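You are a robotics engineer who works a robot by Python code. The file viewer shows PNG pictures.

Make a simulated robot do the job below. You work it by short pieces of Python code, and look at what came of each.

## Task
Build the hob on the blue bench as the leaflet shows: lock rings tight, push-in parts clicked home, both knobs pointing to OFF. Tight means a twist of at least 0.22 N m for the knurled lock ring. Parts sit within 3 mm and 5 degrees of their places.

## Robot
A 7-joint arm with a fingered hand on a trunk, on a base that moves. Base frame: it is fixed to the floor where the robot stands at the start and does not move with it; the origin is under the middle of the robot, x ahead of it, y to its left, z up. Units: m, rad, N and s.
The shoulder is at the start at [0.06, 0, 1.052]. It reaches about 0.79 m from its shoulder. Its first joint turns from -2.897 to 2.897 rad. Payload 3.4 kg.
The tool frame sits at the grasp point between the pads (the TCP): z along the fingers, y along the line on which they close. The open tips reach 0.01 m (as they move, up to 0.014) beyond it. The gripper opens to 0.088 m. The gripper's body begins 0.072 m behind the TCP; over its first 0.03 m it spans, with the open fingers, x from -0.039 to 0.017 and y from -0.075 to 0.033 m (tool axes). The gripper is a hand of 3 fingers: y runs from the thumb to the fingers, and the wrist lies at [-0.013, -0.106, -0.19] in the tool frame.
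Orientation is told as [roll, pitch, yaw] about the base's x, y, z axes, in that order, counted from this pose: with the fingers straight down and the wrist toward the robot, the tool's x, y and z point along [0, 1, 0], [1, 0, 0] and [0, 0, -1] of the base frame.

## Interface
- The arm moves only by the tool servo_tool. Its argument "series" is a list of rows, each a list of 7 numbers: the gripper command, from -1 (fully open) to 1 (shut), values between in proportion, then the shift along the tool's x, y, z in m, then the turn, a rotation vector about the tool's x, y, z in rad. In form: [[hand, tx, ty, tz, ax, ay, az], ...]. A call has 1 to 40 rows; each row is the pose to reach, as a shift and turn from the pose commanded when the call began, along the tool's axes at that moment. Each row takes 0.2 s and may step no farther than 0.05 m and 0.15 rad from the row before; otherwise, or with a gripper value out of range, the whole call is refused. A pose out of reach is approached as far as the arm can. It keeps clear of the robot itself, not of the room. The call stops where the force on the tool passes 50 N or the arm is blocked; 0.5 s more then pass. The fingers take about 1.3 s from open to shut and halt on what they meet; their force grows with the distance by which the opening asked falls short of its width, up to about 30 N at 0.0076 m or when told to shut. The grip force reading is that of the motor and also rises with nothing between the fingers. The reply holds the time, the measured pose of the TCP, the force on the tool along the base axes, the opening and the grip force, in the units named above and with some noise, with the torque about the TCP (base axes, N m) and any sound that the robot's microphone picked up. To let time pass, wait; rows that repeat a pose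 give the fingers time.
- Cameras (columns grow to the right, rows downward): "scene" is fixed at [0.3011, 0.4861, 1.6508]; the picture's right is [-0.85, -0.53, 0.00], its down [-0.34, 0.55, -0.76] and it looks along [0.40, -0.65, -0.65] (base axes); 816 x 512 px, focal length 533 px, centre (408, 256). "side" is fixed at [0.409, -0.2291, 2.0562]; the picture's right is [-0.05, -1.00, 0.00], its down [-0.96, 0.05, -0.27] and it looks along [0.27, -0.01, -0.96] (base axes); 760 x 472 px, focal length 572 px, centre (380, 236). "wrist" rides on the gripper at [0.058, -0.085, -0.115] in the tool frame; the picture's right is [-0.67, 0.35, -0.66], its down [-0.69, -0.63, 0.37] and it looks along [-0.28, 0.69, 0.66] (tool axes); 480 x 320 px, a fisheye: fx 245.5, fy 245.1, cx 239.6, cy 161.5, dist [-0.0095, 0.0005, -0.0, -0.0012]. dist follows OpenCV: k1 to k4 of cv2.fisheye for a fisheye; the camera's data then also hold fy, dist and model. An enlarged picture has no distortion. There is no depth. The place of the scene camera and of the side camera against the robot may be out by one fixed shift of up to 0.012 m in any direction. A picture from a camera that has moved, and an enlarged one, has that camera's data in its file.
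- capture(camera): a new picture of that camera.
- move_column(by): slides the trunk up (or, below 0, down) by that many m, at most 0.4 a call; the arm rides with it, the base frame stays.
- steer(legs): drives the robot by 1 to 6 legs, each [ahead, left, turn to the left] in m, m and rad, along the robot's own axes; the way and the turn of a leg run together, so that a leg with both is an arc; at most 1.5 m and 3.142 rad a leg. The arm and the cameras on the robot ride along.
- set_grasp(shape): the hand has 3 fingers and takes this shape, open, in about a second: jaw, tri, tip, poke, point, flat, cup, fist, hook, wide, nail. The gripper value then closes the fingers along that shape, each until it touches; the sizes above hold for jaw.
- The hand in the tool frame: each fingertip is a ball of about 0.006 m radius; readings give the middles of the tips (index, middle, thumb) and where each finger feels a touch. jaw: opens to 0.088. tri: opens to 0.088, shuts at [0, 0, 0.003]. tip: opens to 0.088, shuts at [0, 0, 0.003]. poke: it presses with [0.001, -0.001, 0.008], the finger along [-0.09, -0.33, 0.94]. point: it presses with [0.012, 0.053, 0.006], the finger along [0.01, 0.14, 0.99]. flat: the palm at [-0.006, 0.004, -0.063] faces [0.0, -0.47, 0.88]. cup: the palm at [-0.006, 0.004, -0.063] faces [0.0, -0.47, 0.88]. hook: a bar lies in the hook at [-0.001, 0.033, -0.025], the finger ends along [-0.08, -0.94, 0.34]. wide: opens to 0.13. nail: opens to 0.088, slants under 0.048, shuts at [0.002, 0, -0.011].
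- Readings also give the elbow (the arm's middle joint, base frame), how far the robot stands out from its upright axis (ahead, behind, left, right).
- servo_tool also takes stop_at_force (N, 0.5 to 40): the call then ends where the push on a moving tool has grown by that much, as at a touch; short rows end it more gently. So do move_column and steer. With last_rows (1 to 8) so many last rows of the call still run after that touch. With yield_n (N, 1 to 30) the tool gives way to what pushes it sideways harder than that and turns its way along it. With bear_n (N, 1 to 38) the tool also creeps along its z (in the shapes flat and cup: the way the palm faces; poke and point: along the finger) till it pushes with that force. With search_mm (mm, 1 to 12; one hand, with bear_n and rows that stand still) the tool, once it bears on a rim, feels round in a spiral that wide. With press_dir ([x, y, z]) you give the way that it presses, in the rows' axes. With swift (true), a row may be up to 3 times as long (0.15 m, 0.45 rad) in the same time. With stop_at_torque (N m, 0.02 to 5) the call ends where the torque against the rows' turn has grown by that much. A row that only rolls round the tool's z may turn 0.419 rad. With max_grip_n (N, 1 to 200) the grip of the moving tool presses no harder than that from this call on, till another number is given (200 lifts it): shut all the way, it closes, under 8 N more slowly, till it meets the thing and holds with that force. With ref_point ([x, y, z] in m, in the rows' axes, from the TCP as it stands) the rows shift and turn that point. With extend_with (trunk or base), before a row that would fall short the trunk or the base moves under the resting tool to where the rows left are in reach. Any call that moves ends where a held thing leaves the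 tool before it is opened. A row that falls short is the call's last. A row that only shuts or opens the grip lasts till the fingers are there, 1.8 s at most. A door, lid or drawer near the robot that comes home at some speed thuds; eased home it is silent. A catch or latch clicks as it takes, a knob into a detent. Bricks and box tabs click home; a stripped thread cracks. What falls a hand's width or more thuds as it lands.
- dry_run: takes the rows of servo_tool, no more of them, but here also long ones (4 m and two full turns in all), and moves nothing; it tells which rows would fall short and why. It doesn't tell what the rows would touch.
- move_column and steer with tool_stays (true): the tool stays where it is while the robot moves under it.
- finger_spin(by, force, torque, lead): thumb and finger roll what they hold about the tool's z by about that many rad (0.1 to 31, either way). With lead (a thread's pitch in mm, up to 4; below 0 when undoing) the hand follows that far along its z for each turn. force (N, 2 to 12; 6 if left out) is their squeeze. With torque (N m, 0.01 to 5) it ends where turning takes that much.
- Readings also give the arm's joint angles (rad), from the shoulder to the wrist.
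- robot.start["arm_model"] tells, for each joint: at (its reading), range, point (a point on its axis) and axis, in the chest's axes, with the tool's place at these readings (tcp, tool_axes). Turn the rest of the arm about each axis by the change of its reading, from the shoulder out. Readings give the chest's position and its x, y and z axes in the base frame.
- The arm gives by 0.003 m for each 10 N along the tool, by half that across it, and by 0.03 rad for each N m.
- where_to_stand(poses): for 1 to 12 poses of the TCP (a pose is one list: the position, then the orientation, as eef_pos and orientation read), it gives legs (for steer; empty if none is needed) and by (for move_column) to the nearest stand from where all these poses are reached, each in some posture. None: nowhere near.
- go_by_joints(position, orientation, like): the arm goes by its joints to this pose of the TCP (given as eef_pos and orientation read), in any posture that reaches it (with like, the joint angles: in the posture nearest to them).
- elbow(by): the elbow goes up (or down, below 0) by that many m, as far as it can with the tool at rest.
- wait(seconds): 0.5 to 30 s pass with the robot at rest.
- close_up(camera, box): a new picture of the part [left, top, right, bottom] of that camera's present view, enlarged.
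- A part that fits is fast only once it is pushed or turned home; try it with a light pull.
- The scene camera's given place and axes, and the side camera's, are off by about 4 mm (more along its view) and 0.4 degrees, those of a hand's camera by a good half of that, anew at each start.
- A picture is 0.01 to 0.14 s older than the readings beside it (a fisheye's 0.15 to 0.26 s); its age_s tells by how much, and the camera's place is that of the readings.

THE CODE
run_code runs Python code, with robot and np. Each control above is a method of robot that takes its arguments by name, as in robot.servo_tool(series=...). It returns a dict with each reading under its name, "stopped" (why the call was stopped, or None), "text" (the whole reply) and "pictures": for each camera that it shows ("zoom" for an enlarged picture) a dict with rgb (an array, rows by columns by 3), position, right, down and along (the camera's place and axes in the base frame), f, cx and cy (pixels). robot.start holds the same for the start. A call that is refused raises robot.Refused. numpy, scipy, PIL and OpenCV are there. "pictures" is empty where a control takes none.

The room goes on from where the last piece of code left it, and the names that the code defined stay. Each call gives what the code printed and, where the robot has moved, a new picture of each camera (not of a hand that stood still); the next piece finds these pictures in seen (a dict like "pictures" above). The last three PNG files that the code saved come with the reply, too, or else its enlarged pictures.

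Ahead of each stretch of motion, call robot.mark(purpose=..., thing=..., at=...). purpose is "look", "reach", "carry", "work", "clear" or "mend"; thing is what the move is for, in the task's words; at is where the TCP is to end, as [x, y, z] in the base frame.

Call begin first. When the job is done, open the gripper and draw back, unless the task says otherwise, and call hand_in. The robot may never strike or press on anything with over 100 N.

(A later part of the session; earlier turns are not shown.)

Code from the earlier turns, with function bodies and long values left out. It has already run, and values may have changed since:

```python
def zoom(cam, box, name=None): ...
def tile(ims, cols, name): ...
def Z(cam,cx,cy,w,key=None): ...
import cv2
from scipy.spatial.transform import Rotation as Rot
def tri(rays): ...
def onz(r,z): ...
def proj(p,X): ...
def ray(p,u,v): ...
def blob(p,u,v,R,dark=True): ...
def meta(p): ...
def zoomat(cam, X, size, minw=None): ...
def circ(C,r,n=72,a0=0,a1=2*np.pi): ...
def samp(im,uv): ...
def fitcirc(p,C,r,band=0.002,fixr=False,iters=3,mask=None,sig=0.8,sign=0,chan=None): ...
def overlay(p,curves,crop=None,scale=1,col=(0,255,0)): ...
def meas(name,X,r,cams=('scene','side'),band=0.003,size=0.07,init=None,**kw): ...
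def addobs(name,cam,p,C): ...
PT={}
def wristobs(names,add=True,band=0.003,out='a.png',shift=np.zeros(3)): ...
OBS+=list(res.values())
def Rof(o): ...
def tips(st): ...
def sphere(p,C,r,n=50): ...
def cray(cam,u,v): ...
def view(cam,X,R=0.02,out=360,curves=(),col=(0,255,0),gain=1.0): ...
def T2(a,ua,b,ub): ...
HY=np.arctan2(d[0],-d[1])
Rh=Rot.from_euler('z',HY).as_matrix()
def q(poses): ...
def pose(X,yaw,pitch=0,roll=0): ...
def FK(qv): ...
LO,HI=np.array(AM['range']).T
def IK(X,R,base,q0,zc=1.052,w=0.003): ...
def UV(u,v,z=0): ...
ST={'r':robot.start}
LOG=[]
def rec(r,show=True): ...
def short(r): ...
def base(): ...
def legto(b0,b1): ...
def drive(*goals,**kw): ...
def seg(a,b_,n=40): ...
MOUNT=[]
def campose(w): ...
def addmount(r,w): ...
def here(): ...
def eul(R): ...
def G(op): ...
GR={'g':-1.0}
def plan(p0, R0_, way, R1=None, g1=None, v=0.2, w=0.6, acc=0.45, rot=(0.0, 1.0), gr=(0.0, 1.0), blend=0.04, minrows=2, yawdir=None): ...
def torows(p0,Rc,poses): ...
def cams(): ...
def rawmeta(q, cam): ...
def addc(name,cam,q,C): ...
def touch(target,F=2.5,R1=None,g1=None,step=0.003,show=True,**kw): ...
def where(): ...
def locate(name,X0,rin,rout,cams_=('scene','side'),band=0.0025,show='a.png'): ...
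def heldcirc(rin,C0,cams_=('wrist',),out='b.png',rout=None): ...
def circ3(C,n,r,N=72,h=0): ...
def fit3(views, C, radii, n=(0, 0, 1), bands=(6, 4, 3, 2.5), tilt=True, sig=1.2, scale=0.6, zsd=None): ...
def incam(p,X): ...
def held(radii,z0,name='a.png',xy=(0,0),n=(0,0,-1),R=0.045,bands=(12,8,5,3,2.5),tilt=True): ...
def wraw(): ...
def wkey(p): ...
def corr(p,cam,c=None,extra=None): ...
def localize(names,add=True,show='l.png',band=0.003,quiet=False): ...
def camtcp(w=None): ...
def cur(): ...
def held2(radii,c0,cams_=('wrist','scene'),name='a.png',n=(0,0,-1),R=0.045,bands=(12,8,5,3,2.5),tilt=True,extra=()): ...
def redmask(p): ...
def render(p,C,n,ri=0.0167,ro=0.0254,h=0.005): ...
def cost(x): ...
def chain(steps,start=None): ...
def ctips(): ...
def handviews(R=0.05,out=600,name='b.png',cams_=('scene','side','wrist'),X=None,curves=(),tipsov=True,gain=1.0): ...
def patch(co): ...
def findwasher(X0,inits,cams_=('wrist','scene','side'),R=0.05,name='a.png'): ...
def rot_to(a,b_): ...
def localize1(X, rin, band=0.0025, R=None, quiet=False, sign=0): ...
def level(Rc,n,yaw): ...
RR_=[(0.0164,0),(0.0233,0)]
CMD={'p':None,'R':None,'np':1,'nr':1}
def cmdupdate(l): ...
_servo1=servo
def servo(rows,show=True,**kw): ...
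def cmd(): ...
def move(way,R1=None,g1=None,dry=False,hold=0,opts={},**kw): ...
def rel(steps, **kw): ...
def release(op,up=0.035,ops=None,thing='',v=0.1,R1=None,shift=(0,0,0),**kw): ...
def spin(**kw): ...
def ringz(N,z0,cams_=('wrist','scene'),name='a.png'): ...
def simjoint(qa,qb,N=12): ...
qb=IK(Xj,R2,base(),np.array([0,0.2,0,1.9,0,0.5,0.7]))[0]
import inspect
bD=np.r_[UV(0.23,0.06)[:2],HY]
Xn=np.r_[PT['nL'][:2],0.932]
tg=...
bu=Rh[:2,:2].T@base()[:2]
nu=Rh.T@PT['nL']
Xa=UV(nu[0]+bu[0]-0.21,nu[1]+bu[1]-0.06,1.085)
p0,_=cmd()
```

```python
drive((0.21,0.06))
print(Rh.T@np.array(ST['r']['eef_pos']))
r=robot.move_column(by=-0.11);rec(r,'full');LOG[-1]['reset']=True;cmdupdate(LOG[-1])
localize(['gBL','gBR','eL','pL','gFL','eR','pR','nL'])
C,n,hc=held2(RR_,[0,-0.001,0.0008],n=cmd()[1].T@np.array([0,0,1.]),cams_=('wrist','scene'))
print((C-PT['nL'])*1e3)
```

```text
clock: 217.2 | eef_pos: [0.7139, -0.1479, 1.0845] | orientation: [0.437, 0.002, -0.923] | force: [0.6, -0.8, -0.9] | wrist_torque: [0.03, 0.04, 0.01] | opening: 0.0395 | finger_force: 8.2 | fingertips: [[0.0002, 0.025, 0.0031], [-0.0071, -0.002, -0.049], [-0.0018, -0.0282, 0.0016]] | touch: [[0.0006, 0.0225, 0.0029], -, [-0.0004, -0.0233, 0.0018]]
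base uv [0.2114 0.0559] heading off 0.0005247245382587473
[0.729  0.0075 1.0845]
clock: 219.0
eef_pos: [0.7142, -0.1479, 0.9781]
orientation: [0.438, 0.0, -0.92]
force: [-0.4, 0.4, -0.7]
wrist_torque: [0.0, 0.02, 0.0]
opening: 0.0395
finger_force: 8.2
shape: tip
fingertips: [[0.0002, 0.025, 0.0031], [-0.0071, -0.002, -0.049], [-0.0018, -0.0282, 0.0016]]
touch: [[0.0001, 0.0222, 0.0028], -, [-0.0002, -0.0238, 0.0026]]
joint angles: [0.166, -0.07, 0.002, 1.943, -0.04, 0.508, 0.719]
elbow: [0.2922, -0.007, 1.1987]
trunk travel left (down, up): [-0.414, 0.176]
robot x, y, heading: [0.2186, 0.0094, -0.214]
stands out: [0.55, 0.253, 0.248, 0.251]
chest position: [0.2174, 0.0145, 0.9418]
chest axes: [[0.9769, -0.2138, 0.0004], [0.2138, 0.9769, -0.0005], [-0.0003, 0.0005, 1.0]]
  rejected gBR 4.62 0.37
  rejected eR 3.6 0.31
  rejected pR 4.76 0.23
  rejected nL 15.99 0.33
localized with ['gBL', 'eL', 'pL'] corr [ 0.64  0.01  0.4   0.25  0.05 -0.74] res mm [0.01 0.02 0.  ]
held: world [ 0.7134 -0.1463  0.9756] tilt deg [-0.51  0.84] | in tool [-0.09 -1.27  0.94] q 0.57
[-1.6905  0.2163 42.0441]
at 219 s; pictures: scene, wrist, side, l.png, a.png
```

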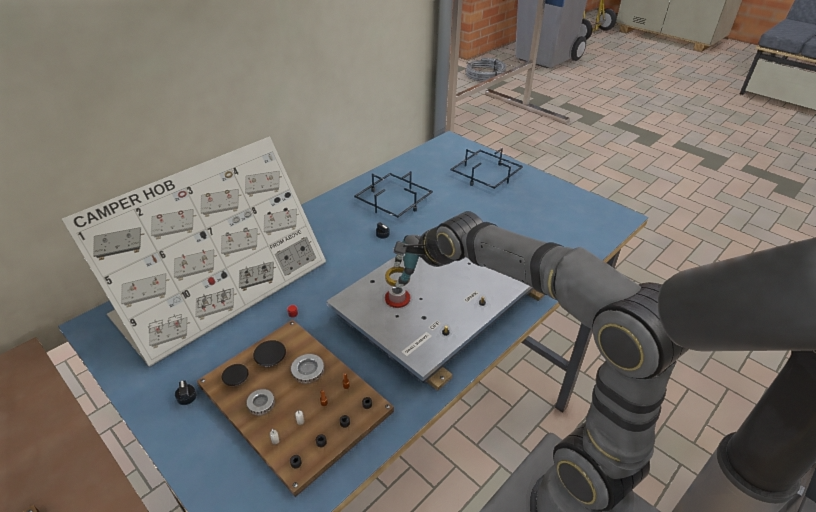

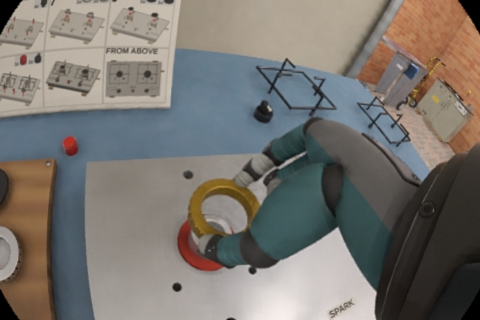

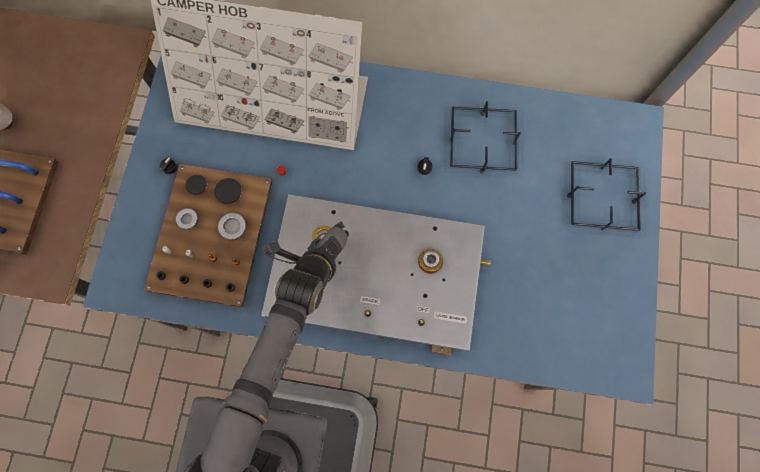

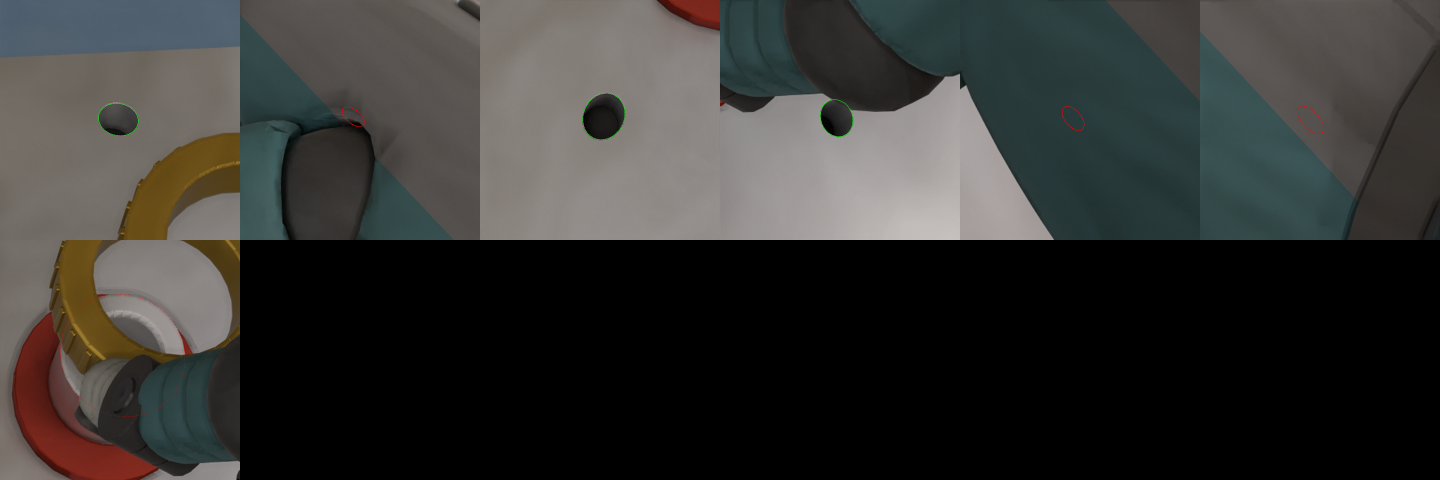

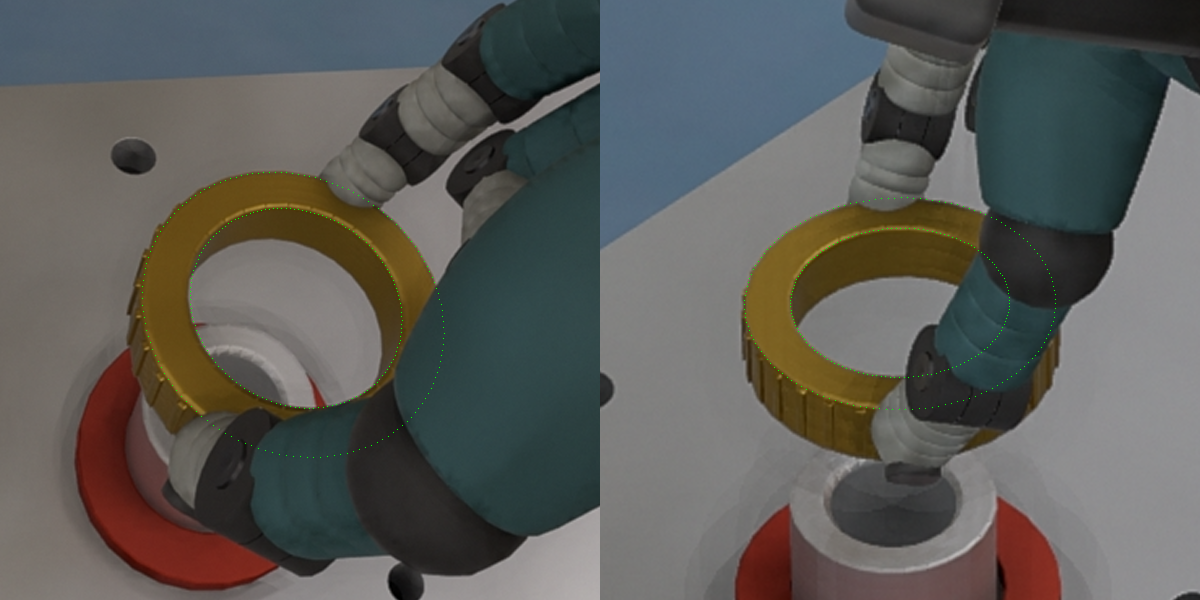

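```python
d=np.r_[(PT['nL']-C)[:2],0.9336+0.011+0.004-C[2]];rv=np.cross(n,[0,0,1])*0.8
rel([(d*[0.4,0.4,0.2],None,rv*0.3),(d*[0.8,0.8,0.55],None,rv*0.7),(d*[1,1,0.85],None,rv),(d,None,rv)])
localize(['gBL','eL','pL','gFL'],show=None)
C,n,hc=held2(RR_,hc,n=cmd()[1].T@np.array([0,0,1.]),cams_=('wrist','scene'),bands=(6,4,3,2.5),extra=[circ(PT['nL'],0.0159,150)])
print((C-PT['nL'])*1e3)
```

```text
clock: 220.3 | eef_pos: [0.7163, -0.1473, 0.9493] | orientation: [0.438, 0.015, -0.922] | force: [0.9, 0.0, -1.4] | wrist_torque: [-0.03, 0.0, 0.01] | opening: 0.0395 | finger_force: 7.9 | fingertips: [[0.0002, 0.025, 0.0031], [-0.0071, -0.002, -0.049], [-0.0018, -0.0282, 0.0016]] | touch: [[0.0003, 0.0218, 0.0033], -, [0.0002, -0.0234, 0.0024]] | joints allow a turn about the tool's z of: [2.269, 0.0]
  rejected pL 4.89 0.35
localized with ['gBL', 'eL'] corr [-0.76  0.14  0.96 -0.32 -0.45  0.  ] res mm [0.02 0.02]
held: world [ 0.715  -0.1464  0.9479] tilt deg [-0.13  0.85] | in tool [-0.05 -1.08  1.21] q 0.6
[-0.1232  0.1672 14.3628]
at 220 s; pictures: scene, wrist, side, a.png
```

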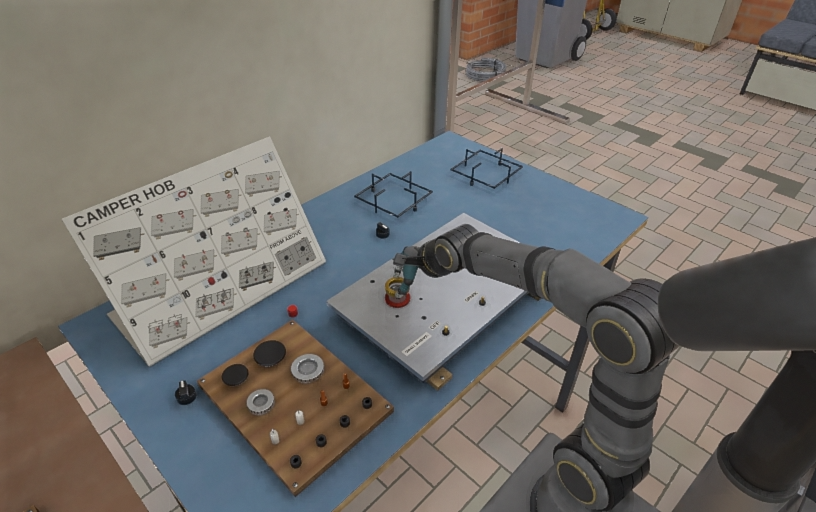

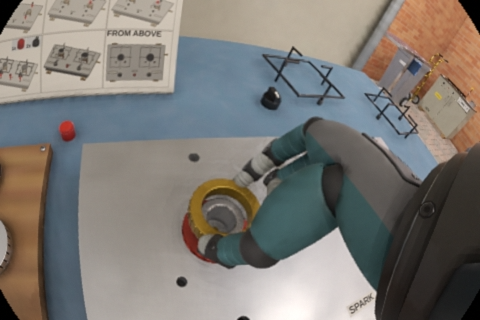

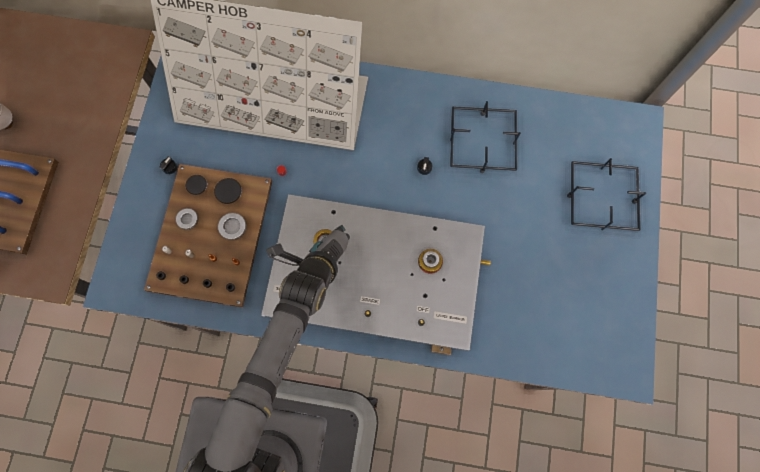

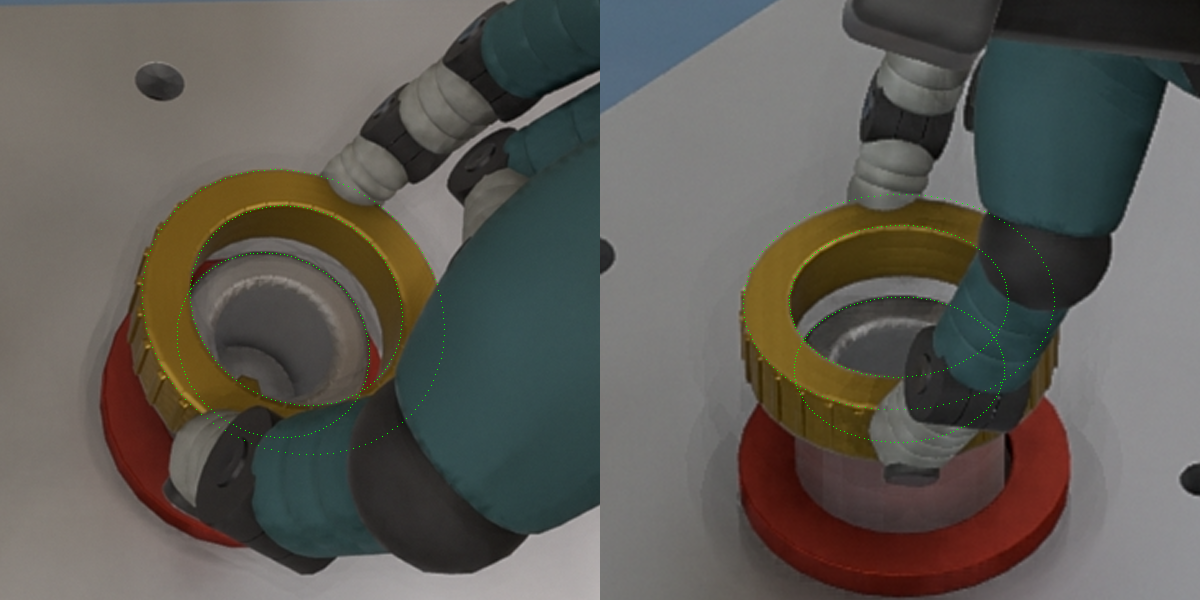

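```python
dz=0.9275-C[2];N=9
rel([([0.0001,-0.0002,dz*i/N],None) for i in range(1,N+1)],stop_at_force=3)
print(ST['r']['text'])
localize(['gBL','eL','gFL'],show=None)
C,n,hc=held2(RR_,hc,n=cmd()[1].T@np.array([0,0,1.]),cams_=('wrist','scene'),bands=(6,4,3,2.5),extra=[circ(PT['nL'],0.0159,150)])
print((C-PT['nL'])*1e3)
```

```text
clock: 223.0 | eef_pos: [0.7154, -0.149, 0.9306] | orientation: [0.438, 0.015, -0.922] | force: [0.1, 0.9, 1.1] | wrist_torque: [-0.04, -0.02, -0.01] | opening: 0.0399 | finger_force: 7.8 | fingertips: [[0.0002, 0.025, 0.0031], [-0.0071, -0.002, -0.049], [0.0003, -0.0285, 0.0023]] | touch: [[-0.0002, 0.022, 0.0031], -, [0.0003, -0.0243, 0.002]] | joints allow a turn about the tool's z of: [2.443, 0.0] | stopped in row 9: the force on the tool changed by as much as was asked; the commanded pose now lies on the row's line, as far along as the tool got
clock: 223.0
eef_pos: [0.7154, -0.149, 0.9306]
orientation: [0.438, 0.015, -0.922]
force: [0.1, 0.9, 1.1]
wrist_torque: [-0.04, -0.02, -0.01]
opening: 0.0399
finger_force: 7.8
shape: tip
fingertips: [[0.0002, 0.025, 0.0031], [-0.0071, -0.002, -0.049], [0.0003, -0.0285, 0.0023]]
touch: [[-0.0002, 0.022, 0.0031], -, [0.0003, -0.0243, 0.002]]
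joint angles: [0.166, -0.009, -0.003, 2.025, -0.03, 0.374, 0.712]
elbow: [0.3051, -0.0131, 1.203]
joints allow a turn about the tool's z of: [2.443, 0.0]
trunk travel left (down, up): [-0.414, 0.176]
robot x, y, heading: [0.2186, 0.0094, -0.214]
stands out: [0.553, 0.253, 0.248, 0.251]
chest position: [0.2173, 0.0147, 0.9418]
chest axes: [[0.9769, -0.2138, 0.0006], [0.2138, 0.9769, -0.0006], [-0.0004, 0.0007, 1.0]]
stopped in row 9: the force on the tool changed by as much as was asked; the commanded pose now lies on the row's line, as far along as the tool got
localized with ['gBL', 'eL'] corr [ 1.48  0.29 -0.3   0.27 -0.24 -1.45] res mm [0.03 0.04]
held: world [ 0.7152 -0.1464  0.9303] tilt deg [-0.21  0.28] | in tool [ 0.8  -2.06  0.05] q 0.71
[ 0.0757  0.0785 -3.2867]
at 223 s; pictures: scene, wrist, side, a.png
```

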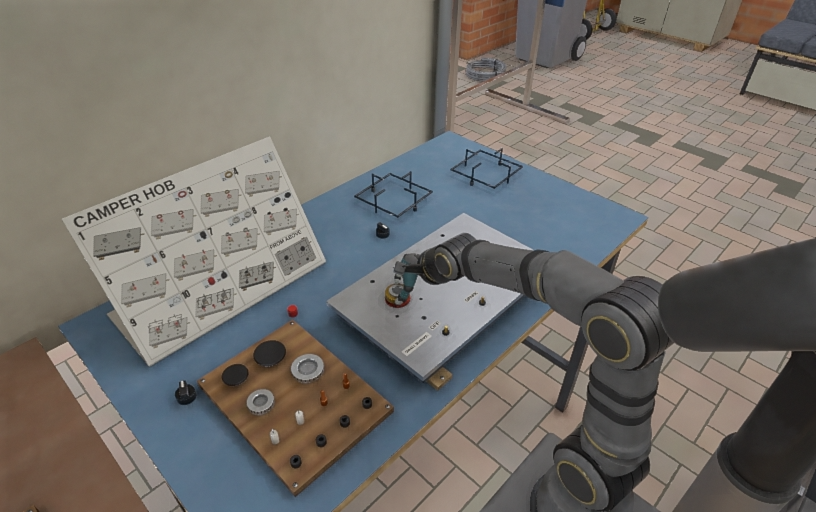

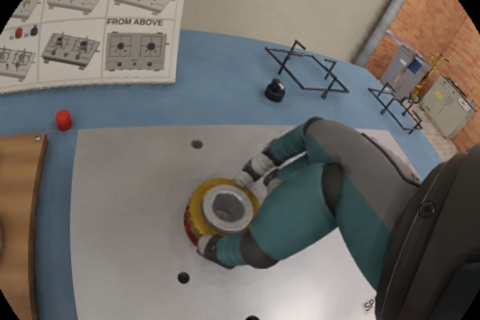

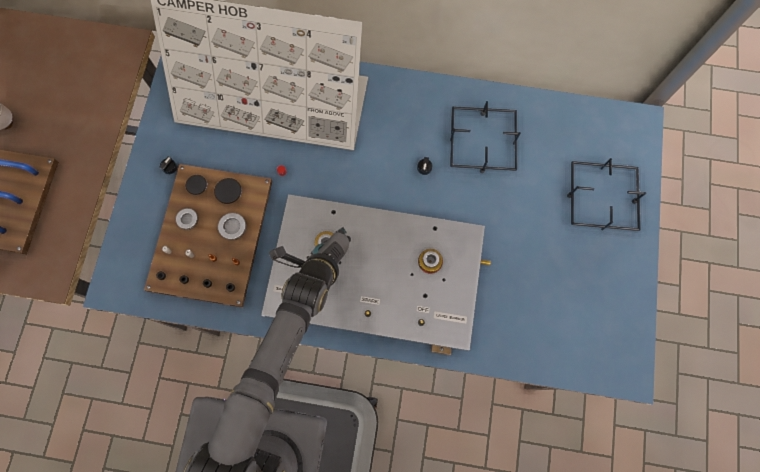

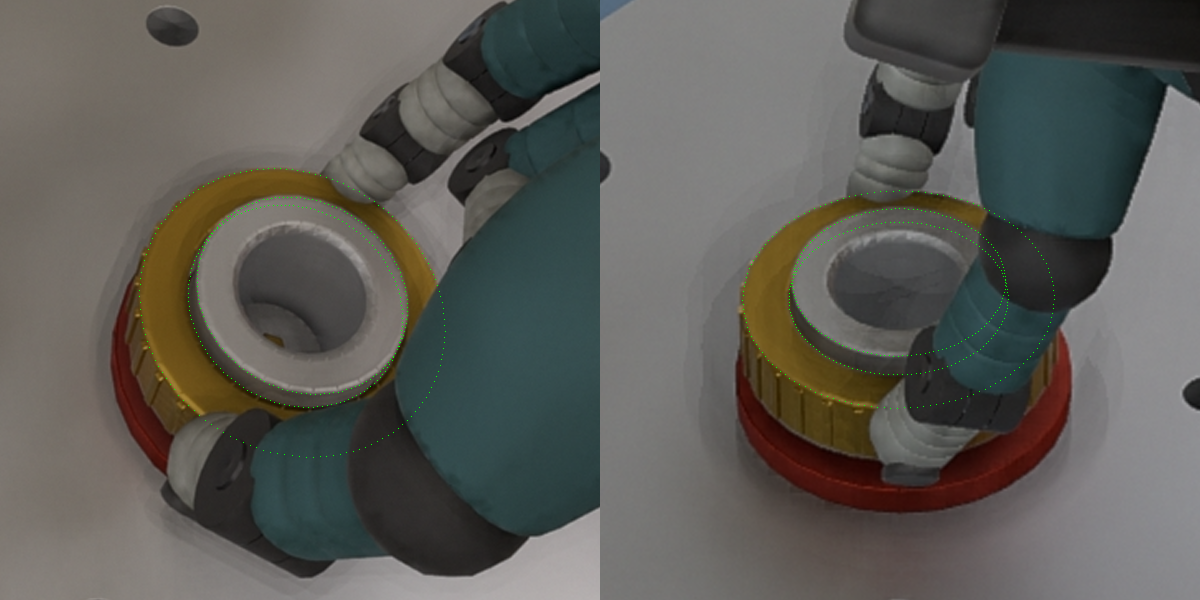

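```python
robot.mark(purpose='work',thing='second lock ring',at=[float(PT['nL'][0]),float(PT['nL'][1]),0.926])
Rv=Rof([0,0,HY+np.radians(-10)])
pc,Rc=cur();p0,R0=cmd()
tg=np.r_[PT['nL'][:2],0.9308]-Rv@np.array([0,-0.0008,0]);d=tg-pc;Rt=Rv@Rc.T@R0
poses=[(p0,R0,G(0.056))];GR['g']=G(0.056)
poses+=plan(p0,R0,[p0+d+[0,0,0.0]],Rt,None,w=0.55)
servo(torows(p0,R0,poses))
localize(['gBL','eL','gFL','pL','gBR'],show=None)
pc,Rc=cur();print((pc-tg)*1e3,eul(Rc),ctips()[[0,2]].mean(0)-PT['nL'])
handviews(0.05,500)
```

```text
clock: 226.4 | eef_pos: [0.7158, -0.1467, 0.932] | orientation: [0.001, 0.0, -0.394] | force: [1.3, 0.0, 0.3] | wrist_torque: [0.05, 0.02, -0.01] | opening: 0.0555 | finger_force: 0.0 | fingertips: [[0.0008, 0.0339, 0.0033], [-0.0071, -0.0034, -0.0401], [-0.0001, -0.0347, 0.0025]] | joints allow a turn about the tool's z of: [2.094, -2.094]
  rejected gBR 5.18 0.3
localized with ['gBL', 'eL', 'pL'] corr [-0.09 -0.31 -0.27 -1.95  1.85  8.98] res mm [0.06 0.09 0.08]
[ 0.0012  0.8861 -0.4597] [-0.2853  0.3232  0.4614] [ 0.0005  0.0011 -0.0061]
at 226 s; pictures: scene, wrist, side, b.png
```

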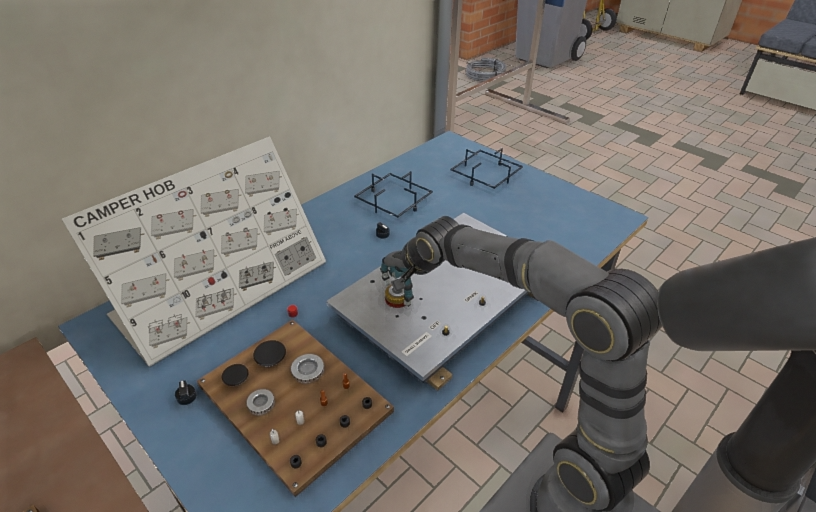

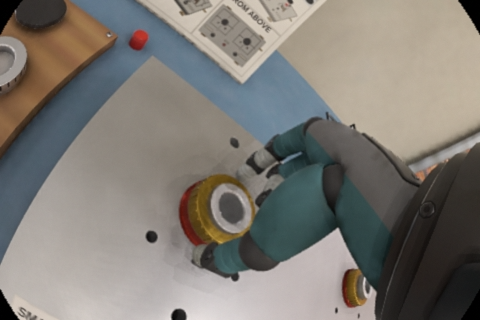

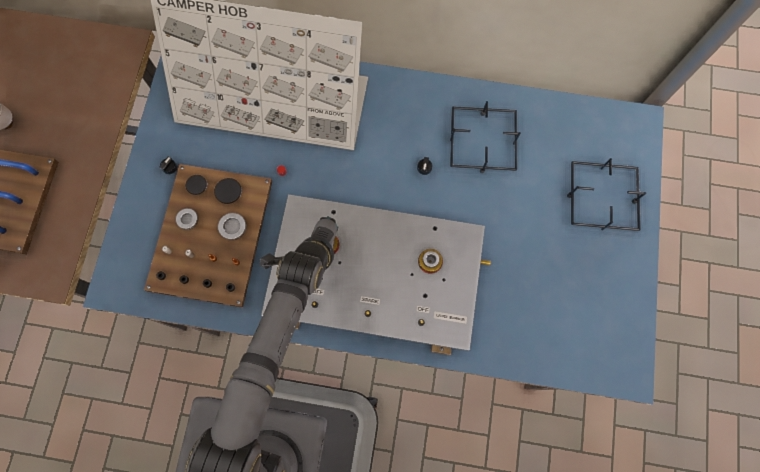

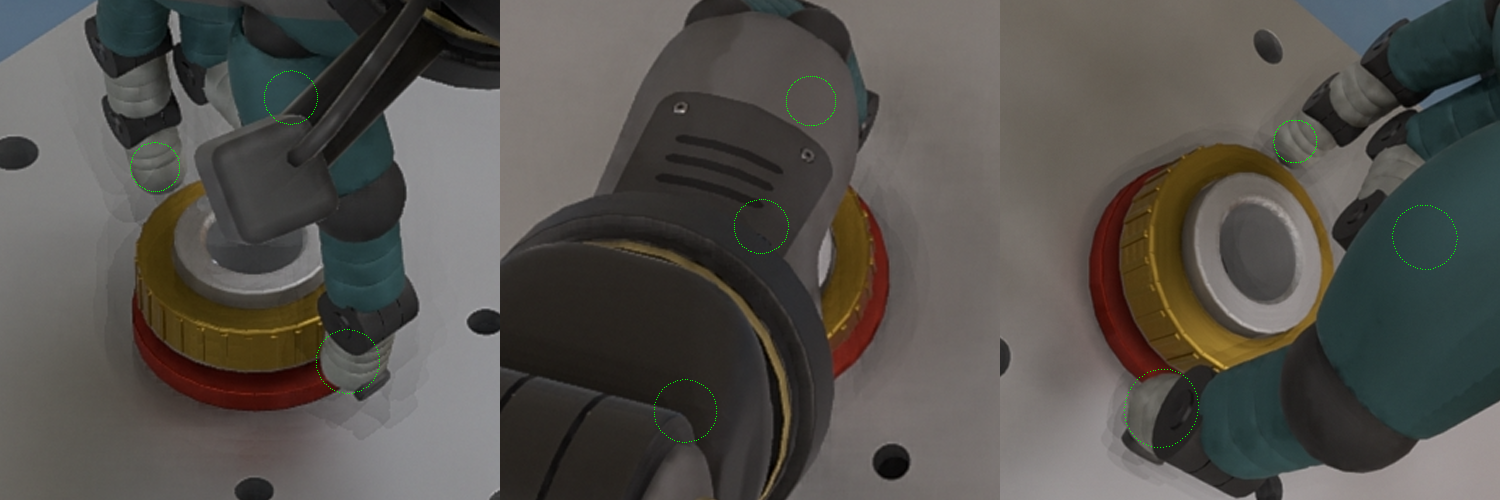

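```python
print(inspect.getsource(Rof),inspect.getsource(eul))
R0=np.array([[0,1,0],[1,0,0],[0,0,-1.]]).T
CMD['p']=None;cmdupdate(LOG[-1]);print(eul(cmd()[1]),cmd()[0])
del OBS[-3:]
localize(['gBL','eL','gFL','pL'],show='l.png')
pc,Rc=cur();print((pc-tg)*1e3,eul(Rc),ctips()[[0,2]].mean(0)-PT['nL'])
# names used as globals by my helpers, so that I do not overwrite them
import dis,types
used=set()
for k,v in list(globals().items()):
    if isinstance(v,types.FunctionType):
        st=[v.__code__]
        while st:
            c_=st.pop();used|={i.argval for i in dis.get_instructions(c_) if i.opname=='LOAD_GLOBAL'};st+=[a for a in c_.co_consts if isinstance(a,types.CodeType)]
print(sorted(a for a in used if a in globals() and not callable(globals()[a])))
```

```text
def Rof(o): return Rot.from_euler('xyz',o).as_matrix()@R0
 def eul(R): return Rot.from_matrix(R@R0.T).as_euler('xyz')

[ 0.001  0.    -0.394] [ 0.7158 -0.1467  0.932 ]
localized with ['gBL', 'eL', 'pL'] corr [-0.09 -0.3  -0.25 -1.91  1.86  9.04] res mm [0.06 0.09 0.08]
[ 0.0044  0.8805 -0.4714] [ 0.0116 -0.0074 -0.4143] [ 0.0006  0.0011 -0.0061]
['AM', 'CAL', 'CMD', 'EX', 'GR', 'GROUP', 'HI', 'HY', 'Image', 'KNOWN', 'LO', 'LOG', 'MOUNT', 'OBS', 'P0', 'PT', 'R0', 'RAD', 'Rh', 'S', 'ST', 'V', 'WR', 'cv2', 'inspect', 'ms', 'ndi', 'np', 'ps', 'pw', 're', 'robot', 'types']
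at 226 s; pictures: l.png
```

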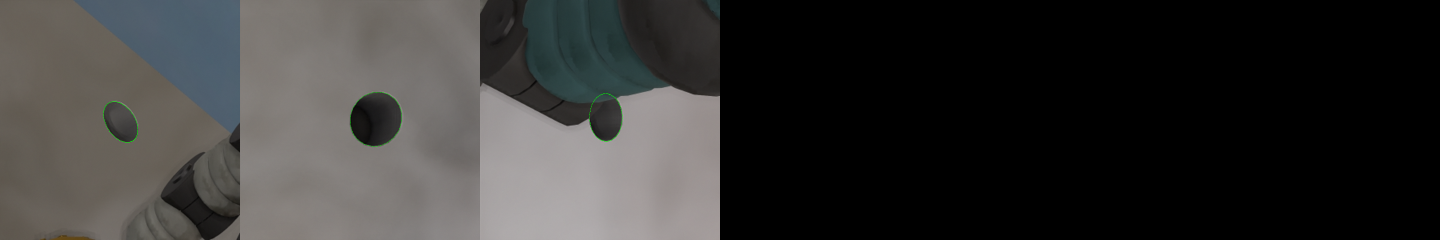

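```python
print(len(MOUNT));Rm0=Rot.from_matrix([m[1] for m in MOUNT[:-2]]).mean()
for m in MOUNT[-4:]: print(np.round(m[0],4),np.round((Rm0.inv()*Rot.from_matrix(m[1])).as_rotvec(),4))
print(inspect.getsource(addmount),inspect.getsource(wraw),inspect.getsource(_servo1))
print({k:v for k,v in wraw().items() if k!='rgb'})
```

```text
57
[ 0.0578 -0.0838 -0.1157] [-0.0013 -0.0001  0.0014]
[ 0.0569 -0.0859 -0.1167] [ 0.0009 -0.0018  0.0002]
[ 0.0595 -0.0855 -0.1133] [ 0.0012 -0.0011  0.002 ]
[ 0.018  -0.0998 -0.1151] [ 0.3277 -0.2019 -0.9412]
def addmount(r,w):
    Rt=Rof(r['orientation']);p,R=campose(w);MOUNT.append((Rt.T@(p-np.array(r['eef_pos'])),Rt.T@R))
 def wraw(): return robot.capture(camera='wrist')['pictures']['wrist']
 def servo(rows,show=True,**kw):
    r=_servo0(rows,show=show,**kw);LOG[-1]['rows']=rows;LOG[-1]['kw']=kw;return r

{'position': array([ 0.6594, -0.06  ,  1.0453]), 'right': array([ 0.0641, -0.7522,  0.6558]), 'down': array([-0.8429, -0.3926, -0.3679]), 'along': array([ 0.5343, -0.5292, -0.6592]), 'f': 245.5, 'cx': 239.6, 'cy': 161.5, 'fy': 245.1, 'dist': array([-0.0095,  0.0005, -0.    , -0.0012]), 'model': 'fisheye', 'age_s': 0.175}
at 226 s; pictures: none, as the robot has not moved
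```

```python
del MOUNT[-1];del OBS[-3:]
localize(['gBL','eL','gFL','pL'],show=None,add=False)
pc,Rc=cur();print((pc-tg)*1e3,eul(Rc),ctips()[[0,2]].mean(0)-PT['nL'])
vs=[view('scene',cur()[0],0.05,600)];T_=ctips();tile([overlay(vs[0],[sphere(vs[0],c,rr,80) for c,rr in zip(T_,(0.005,0.0052,0.0062))])],1,'a.png')
```

```text
localized with ['gBL', 'eL', 'pL'] corr [-0.09 -0.3  -0.25 -1.89  1.85  9.06] res mm [0.06 0.09 0.08]
[ 0.0878  0.56   -0.3571] [ 0.0054 -0.0047 -0.4008] [ 0.0006  0.0007 -0.006 ]
at 226 s; pictures: a.png
```

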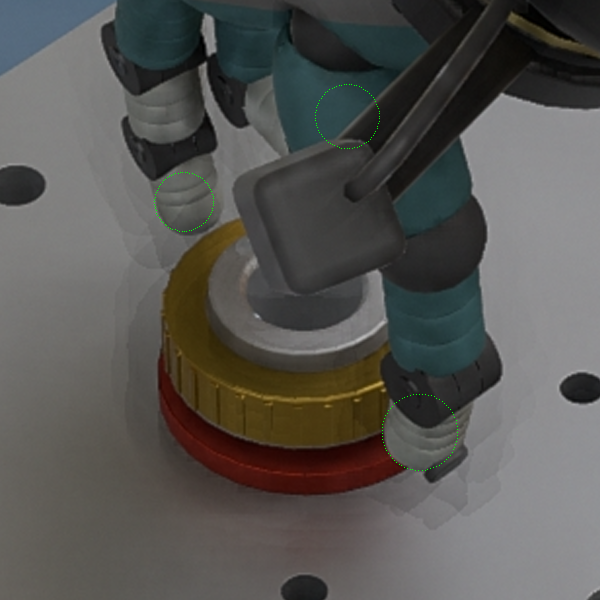

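```python
r=spin(by=20,force=8,torque=0.32,lead=1.8)
ringz(PT['nL'],0.9254)
```

```text
clock: 298.0
eef_pos: [0.7163, -0.145, 0.9243]
orientation: [0.007, -0.001, -1.236]
force: [-0.3, 0.2, -0.8]
mean force: [0.12, -0.42, 0.16]
wrist_torque: [0.01, 0.03, 0.03]
opening: 0.0541
finger_force: 0.0
shape: tip
fingertips: [[-0.0006, 0.032, 0.0042], [-0.0071, -0.0034, -0.0401], [-0.0003, -0.0328, 0.0025]]
joint angles: [-0.11, 0.223, -0.026, 1.691, -0.677, 1.014, 1.415]
elbow: [0.3652, -0.0091, 1.1914]
trunk travel left (down, up): [-0.414, 0.176]
robot x, y, heading: [0.2186, 0.0094, -0.214]
stands out: [0.554, 0.253, 0.248, 0.251]
chest position: [0.2176, 0.0146, 0.9419]
chest axes: [[0.9769, -0.2138, 0.0002], [0.2138, 0.9769, -0.0006], [-0.0001, 0.0006, 1.0]]
fingers rolled: 16.005
strokes: 28
stopped: the twist at the wrist rose to the torque asked for
ring top [ 0.7148 -0.146   0.926 ] above plate 16.38 off [-0.32  0.53] tilt [0.3 0.8] 0.531496062992126
at 298 s; pictures: scene, wrist, side, a.png
```

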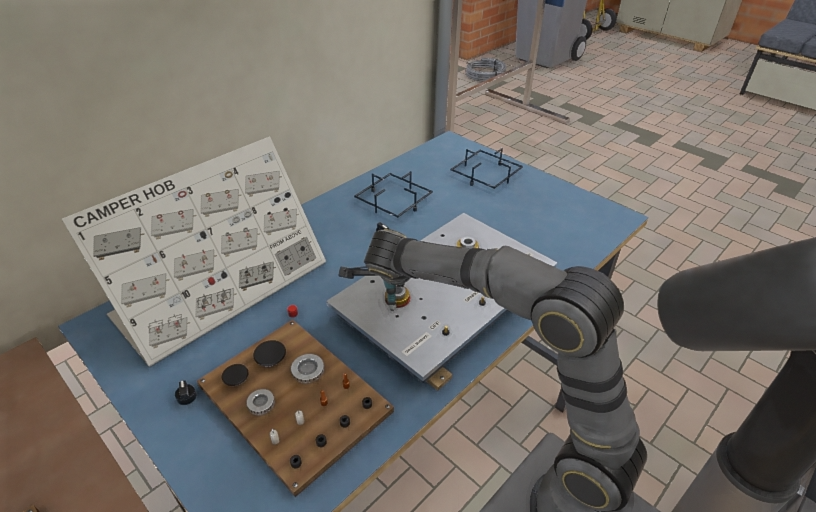

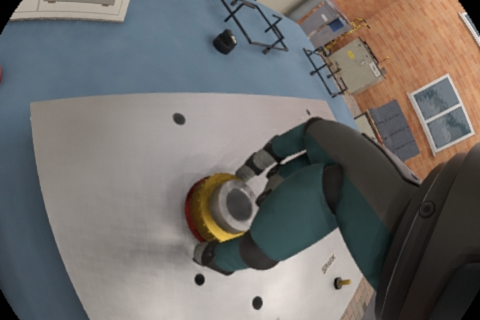

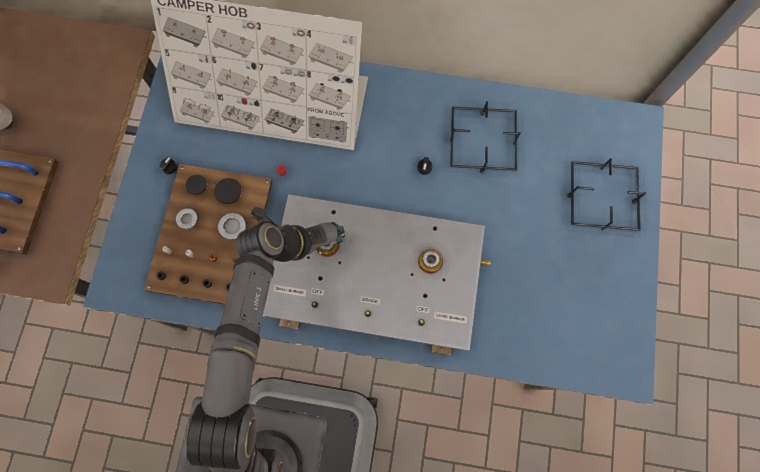

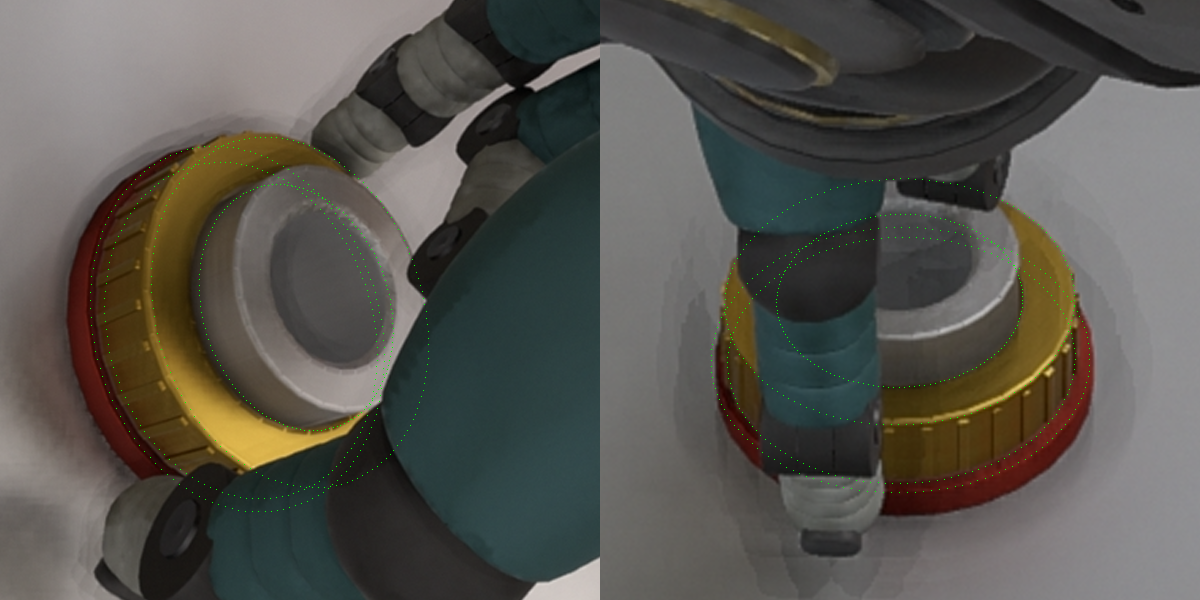

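```python
localize(['gBL','eL','gFL'],show=None)
ringz(PT['nL'],0.9254,name='a.png')
ims=[]
for cam in ('scene','side'):
    for k in ('e1','e2','p1','p2'):
        X=PT[k]+[0.0013,-0.001,-0.018];p=view(cam,X,0.028,360,curves=[seg(PT[k]+[0.0013,-0.001,0.004],PT[k]+[0.0013,-0.001,-0.04])]);ims.append(p['ov'])
tile(ims,4,'b.png')
```

```text
localized with ['gBL', 'eL', 'gFL'] corr [ 0.71  0.18  1.34  0.37 -0.18 -1.13] res mm [0.03 0.06 0.02]
ring top [ 0.7153 -0.1468  0.9252] above plate 15.57 off [ 0.23 -0.27] tilt [-0.4  0.8] 0.6176470588235294
at 298 s; pictures: a.png, b.png
```

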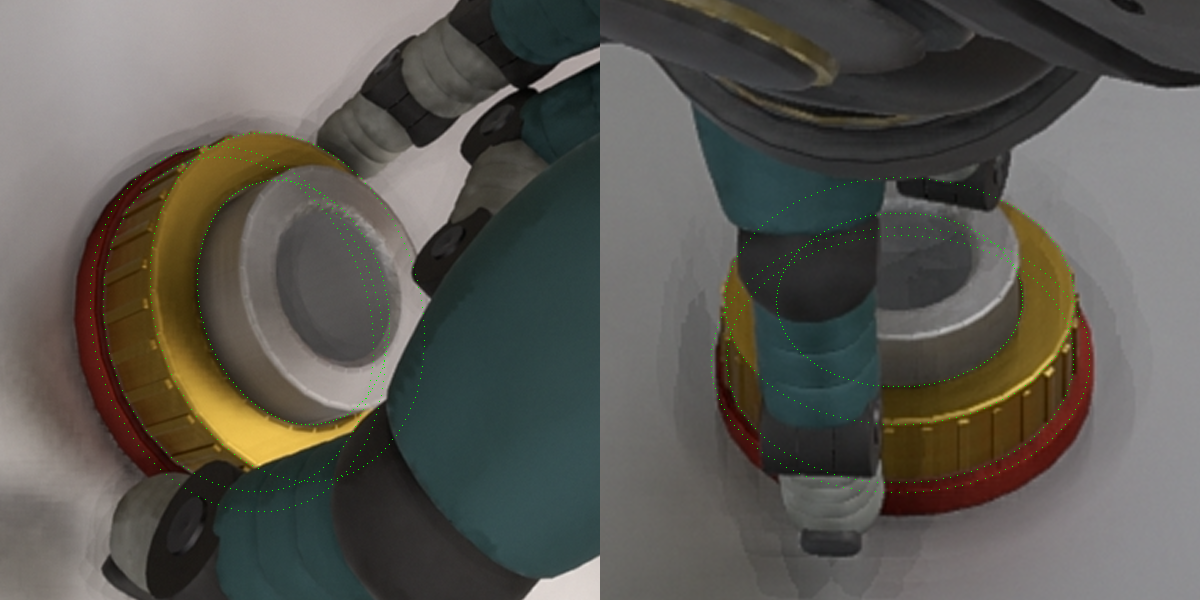

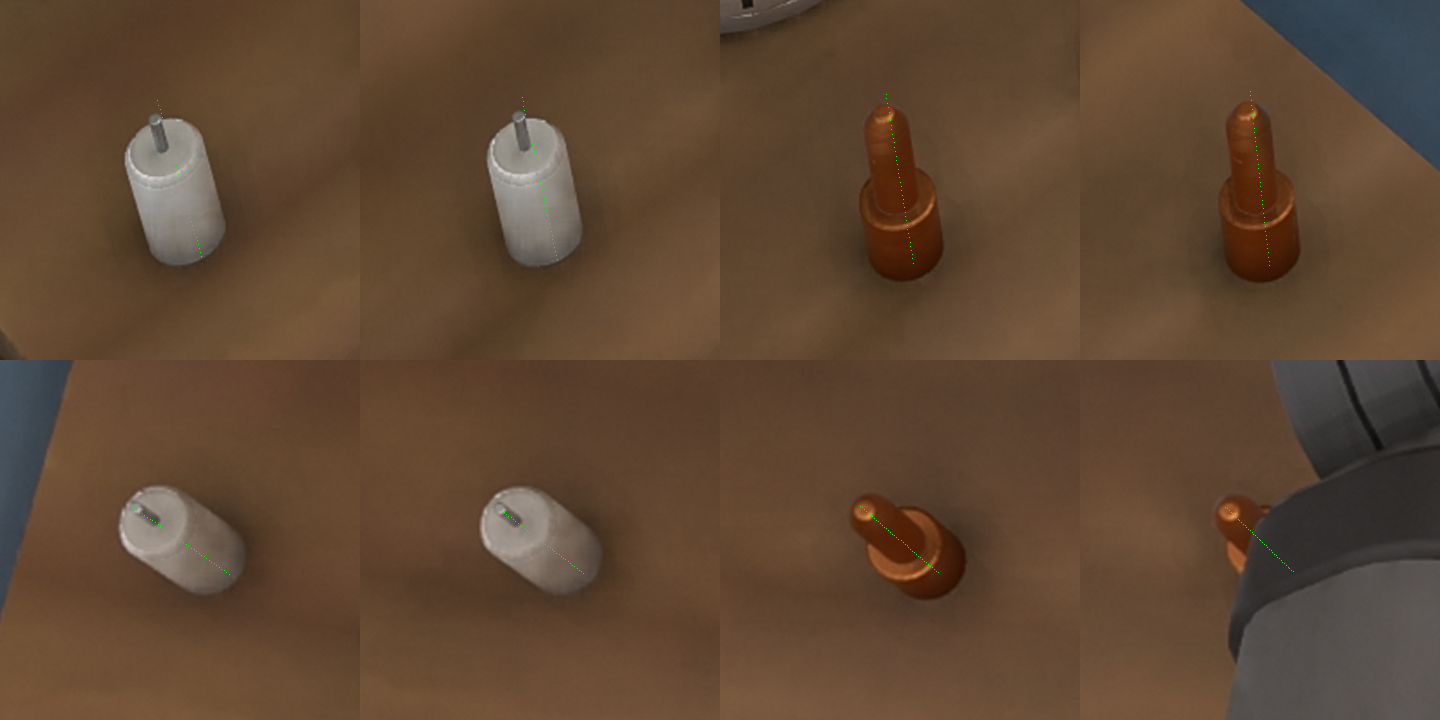

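```python
Vs={}
for cam in ('scene','side'):
    for k in ('e1','e2','p1','p2'): Vs[cam,k]=view(cam,PT[k]+[0.0013,-0.001,-0.018],0.028,360)
pix={'e1':((155,119),(135.5,148.5)),'e2':((159,116.5),(139.5,148.5)),'p1':((164.5,112),(144,149.5)),'p2':((166.5,109.5),(149,149.5))}
for k,(a,b) in pix.items():
    print(k,T2(Vs['scene',k],a,Vs['side',k],b),PT[k])
a=robot.close_up(camera='scene',box=[225,155,305,215])['pictures']['zoom']['rgb']
b=robot.close_up(camera='scene',box=[105,250,185,310])['pictures']['zoom']['rgb']
c=robot.close_up(camera='side',box=[290,25,370,85])['pictures']['zoom']['rgb']
d=robot.close_up(camera='side',box=[160,45,240,105])['pictures']['zoom']['rgb']
tile([cv2.resize(x,(720,540)) for x in (a,b,c,d)],2,'a.png')
```

```text
e1 (array([0.7292, 0.1956, 0.8976]), np.float64(0.11)) [0.7272 0.1959 0.8982]
e2 (array([0.7185, 0.1467, 0.8976]), np.float64(0.01)) [0.7165 0.147  0.8981]
p1 (array([0.7076, 0.0979, 0.9017]), np.float64(0.06)) [0.7059 0.0984 0.9018]
p2 (array([0.6969, 0.0491, 0.9016]), np.float64(0.01)) [0.695  0.0496 0.9019]
at 298 s; pictures: a.png
```

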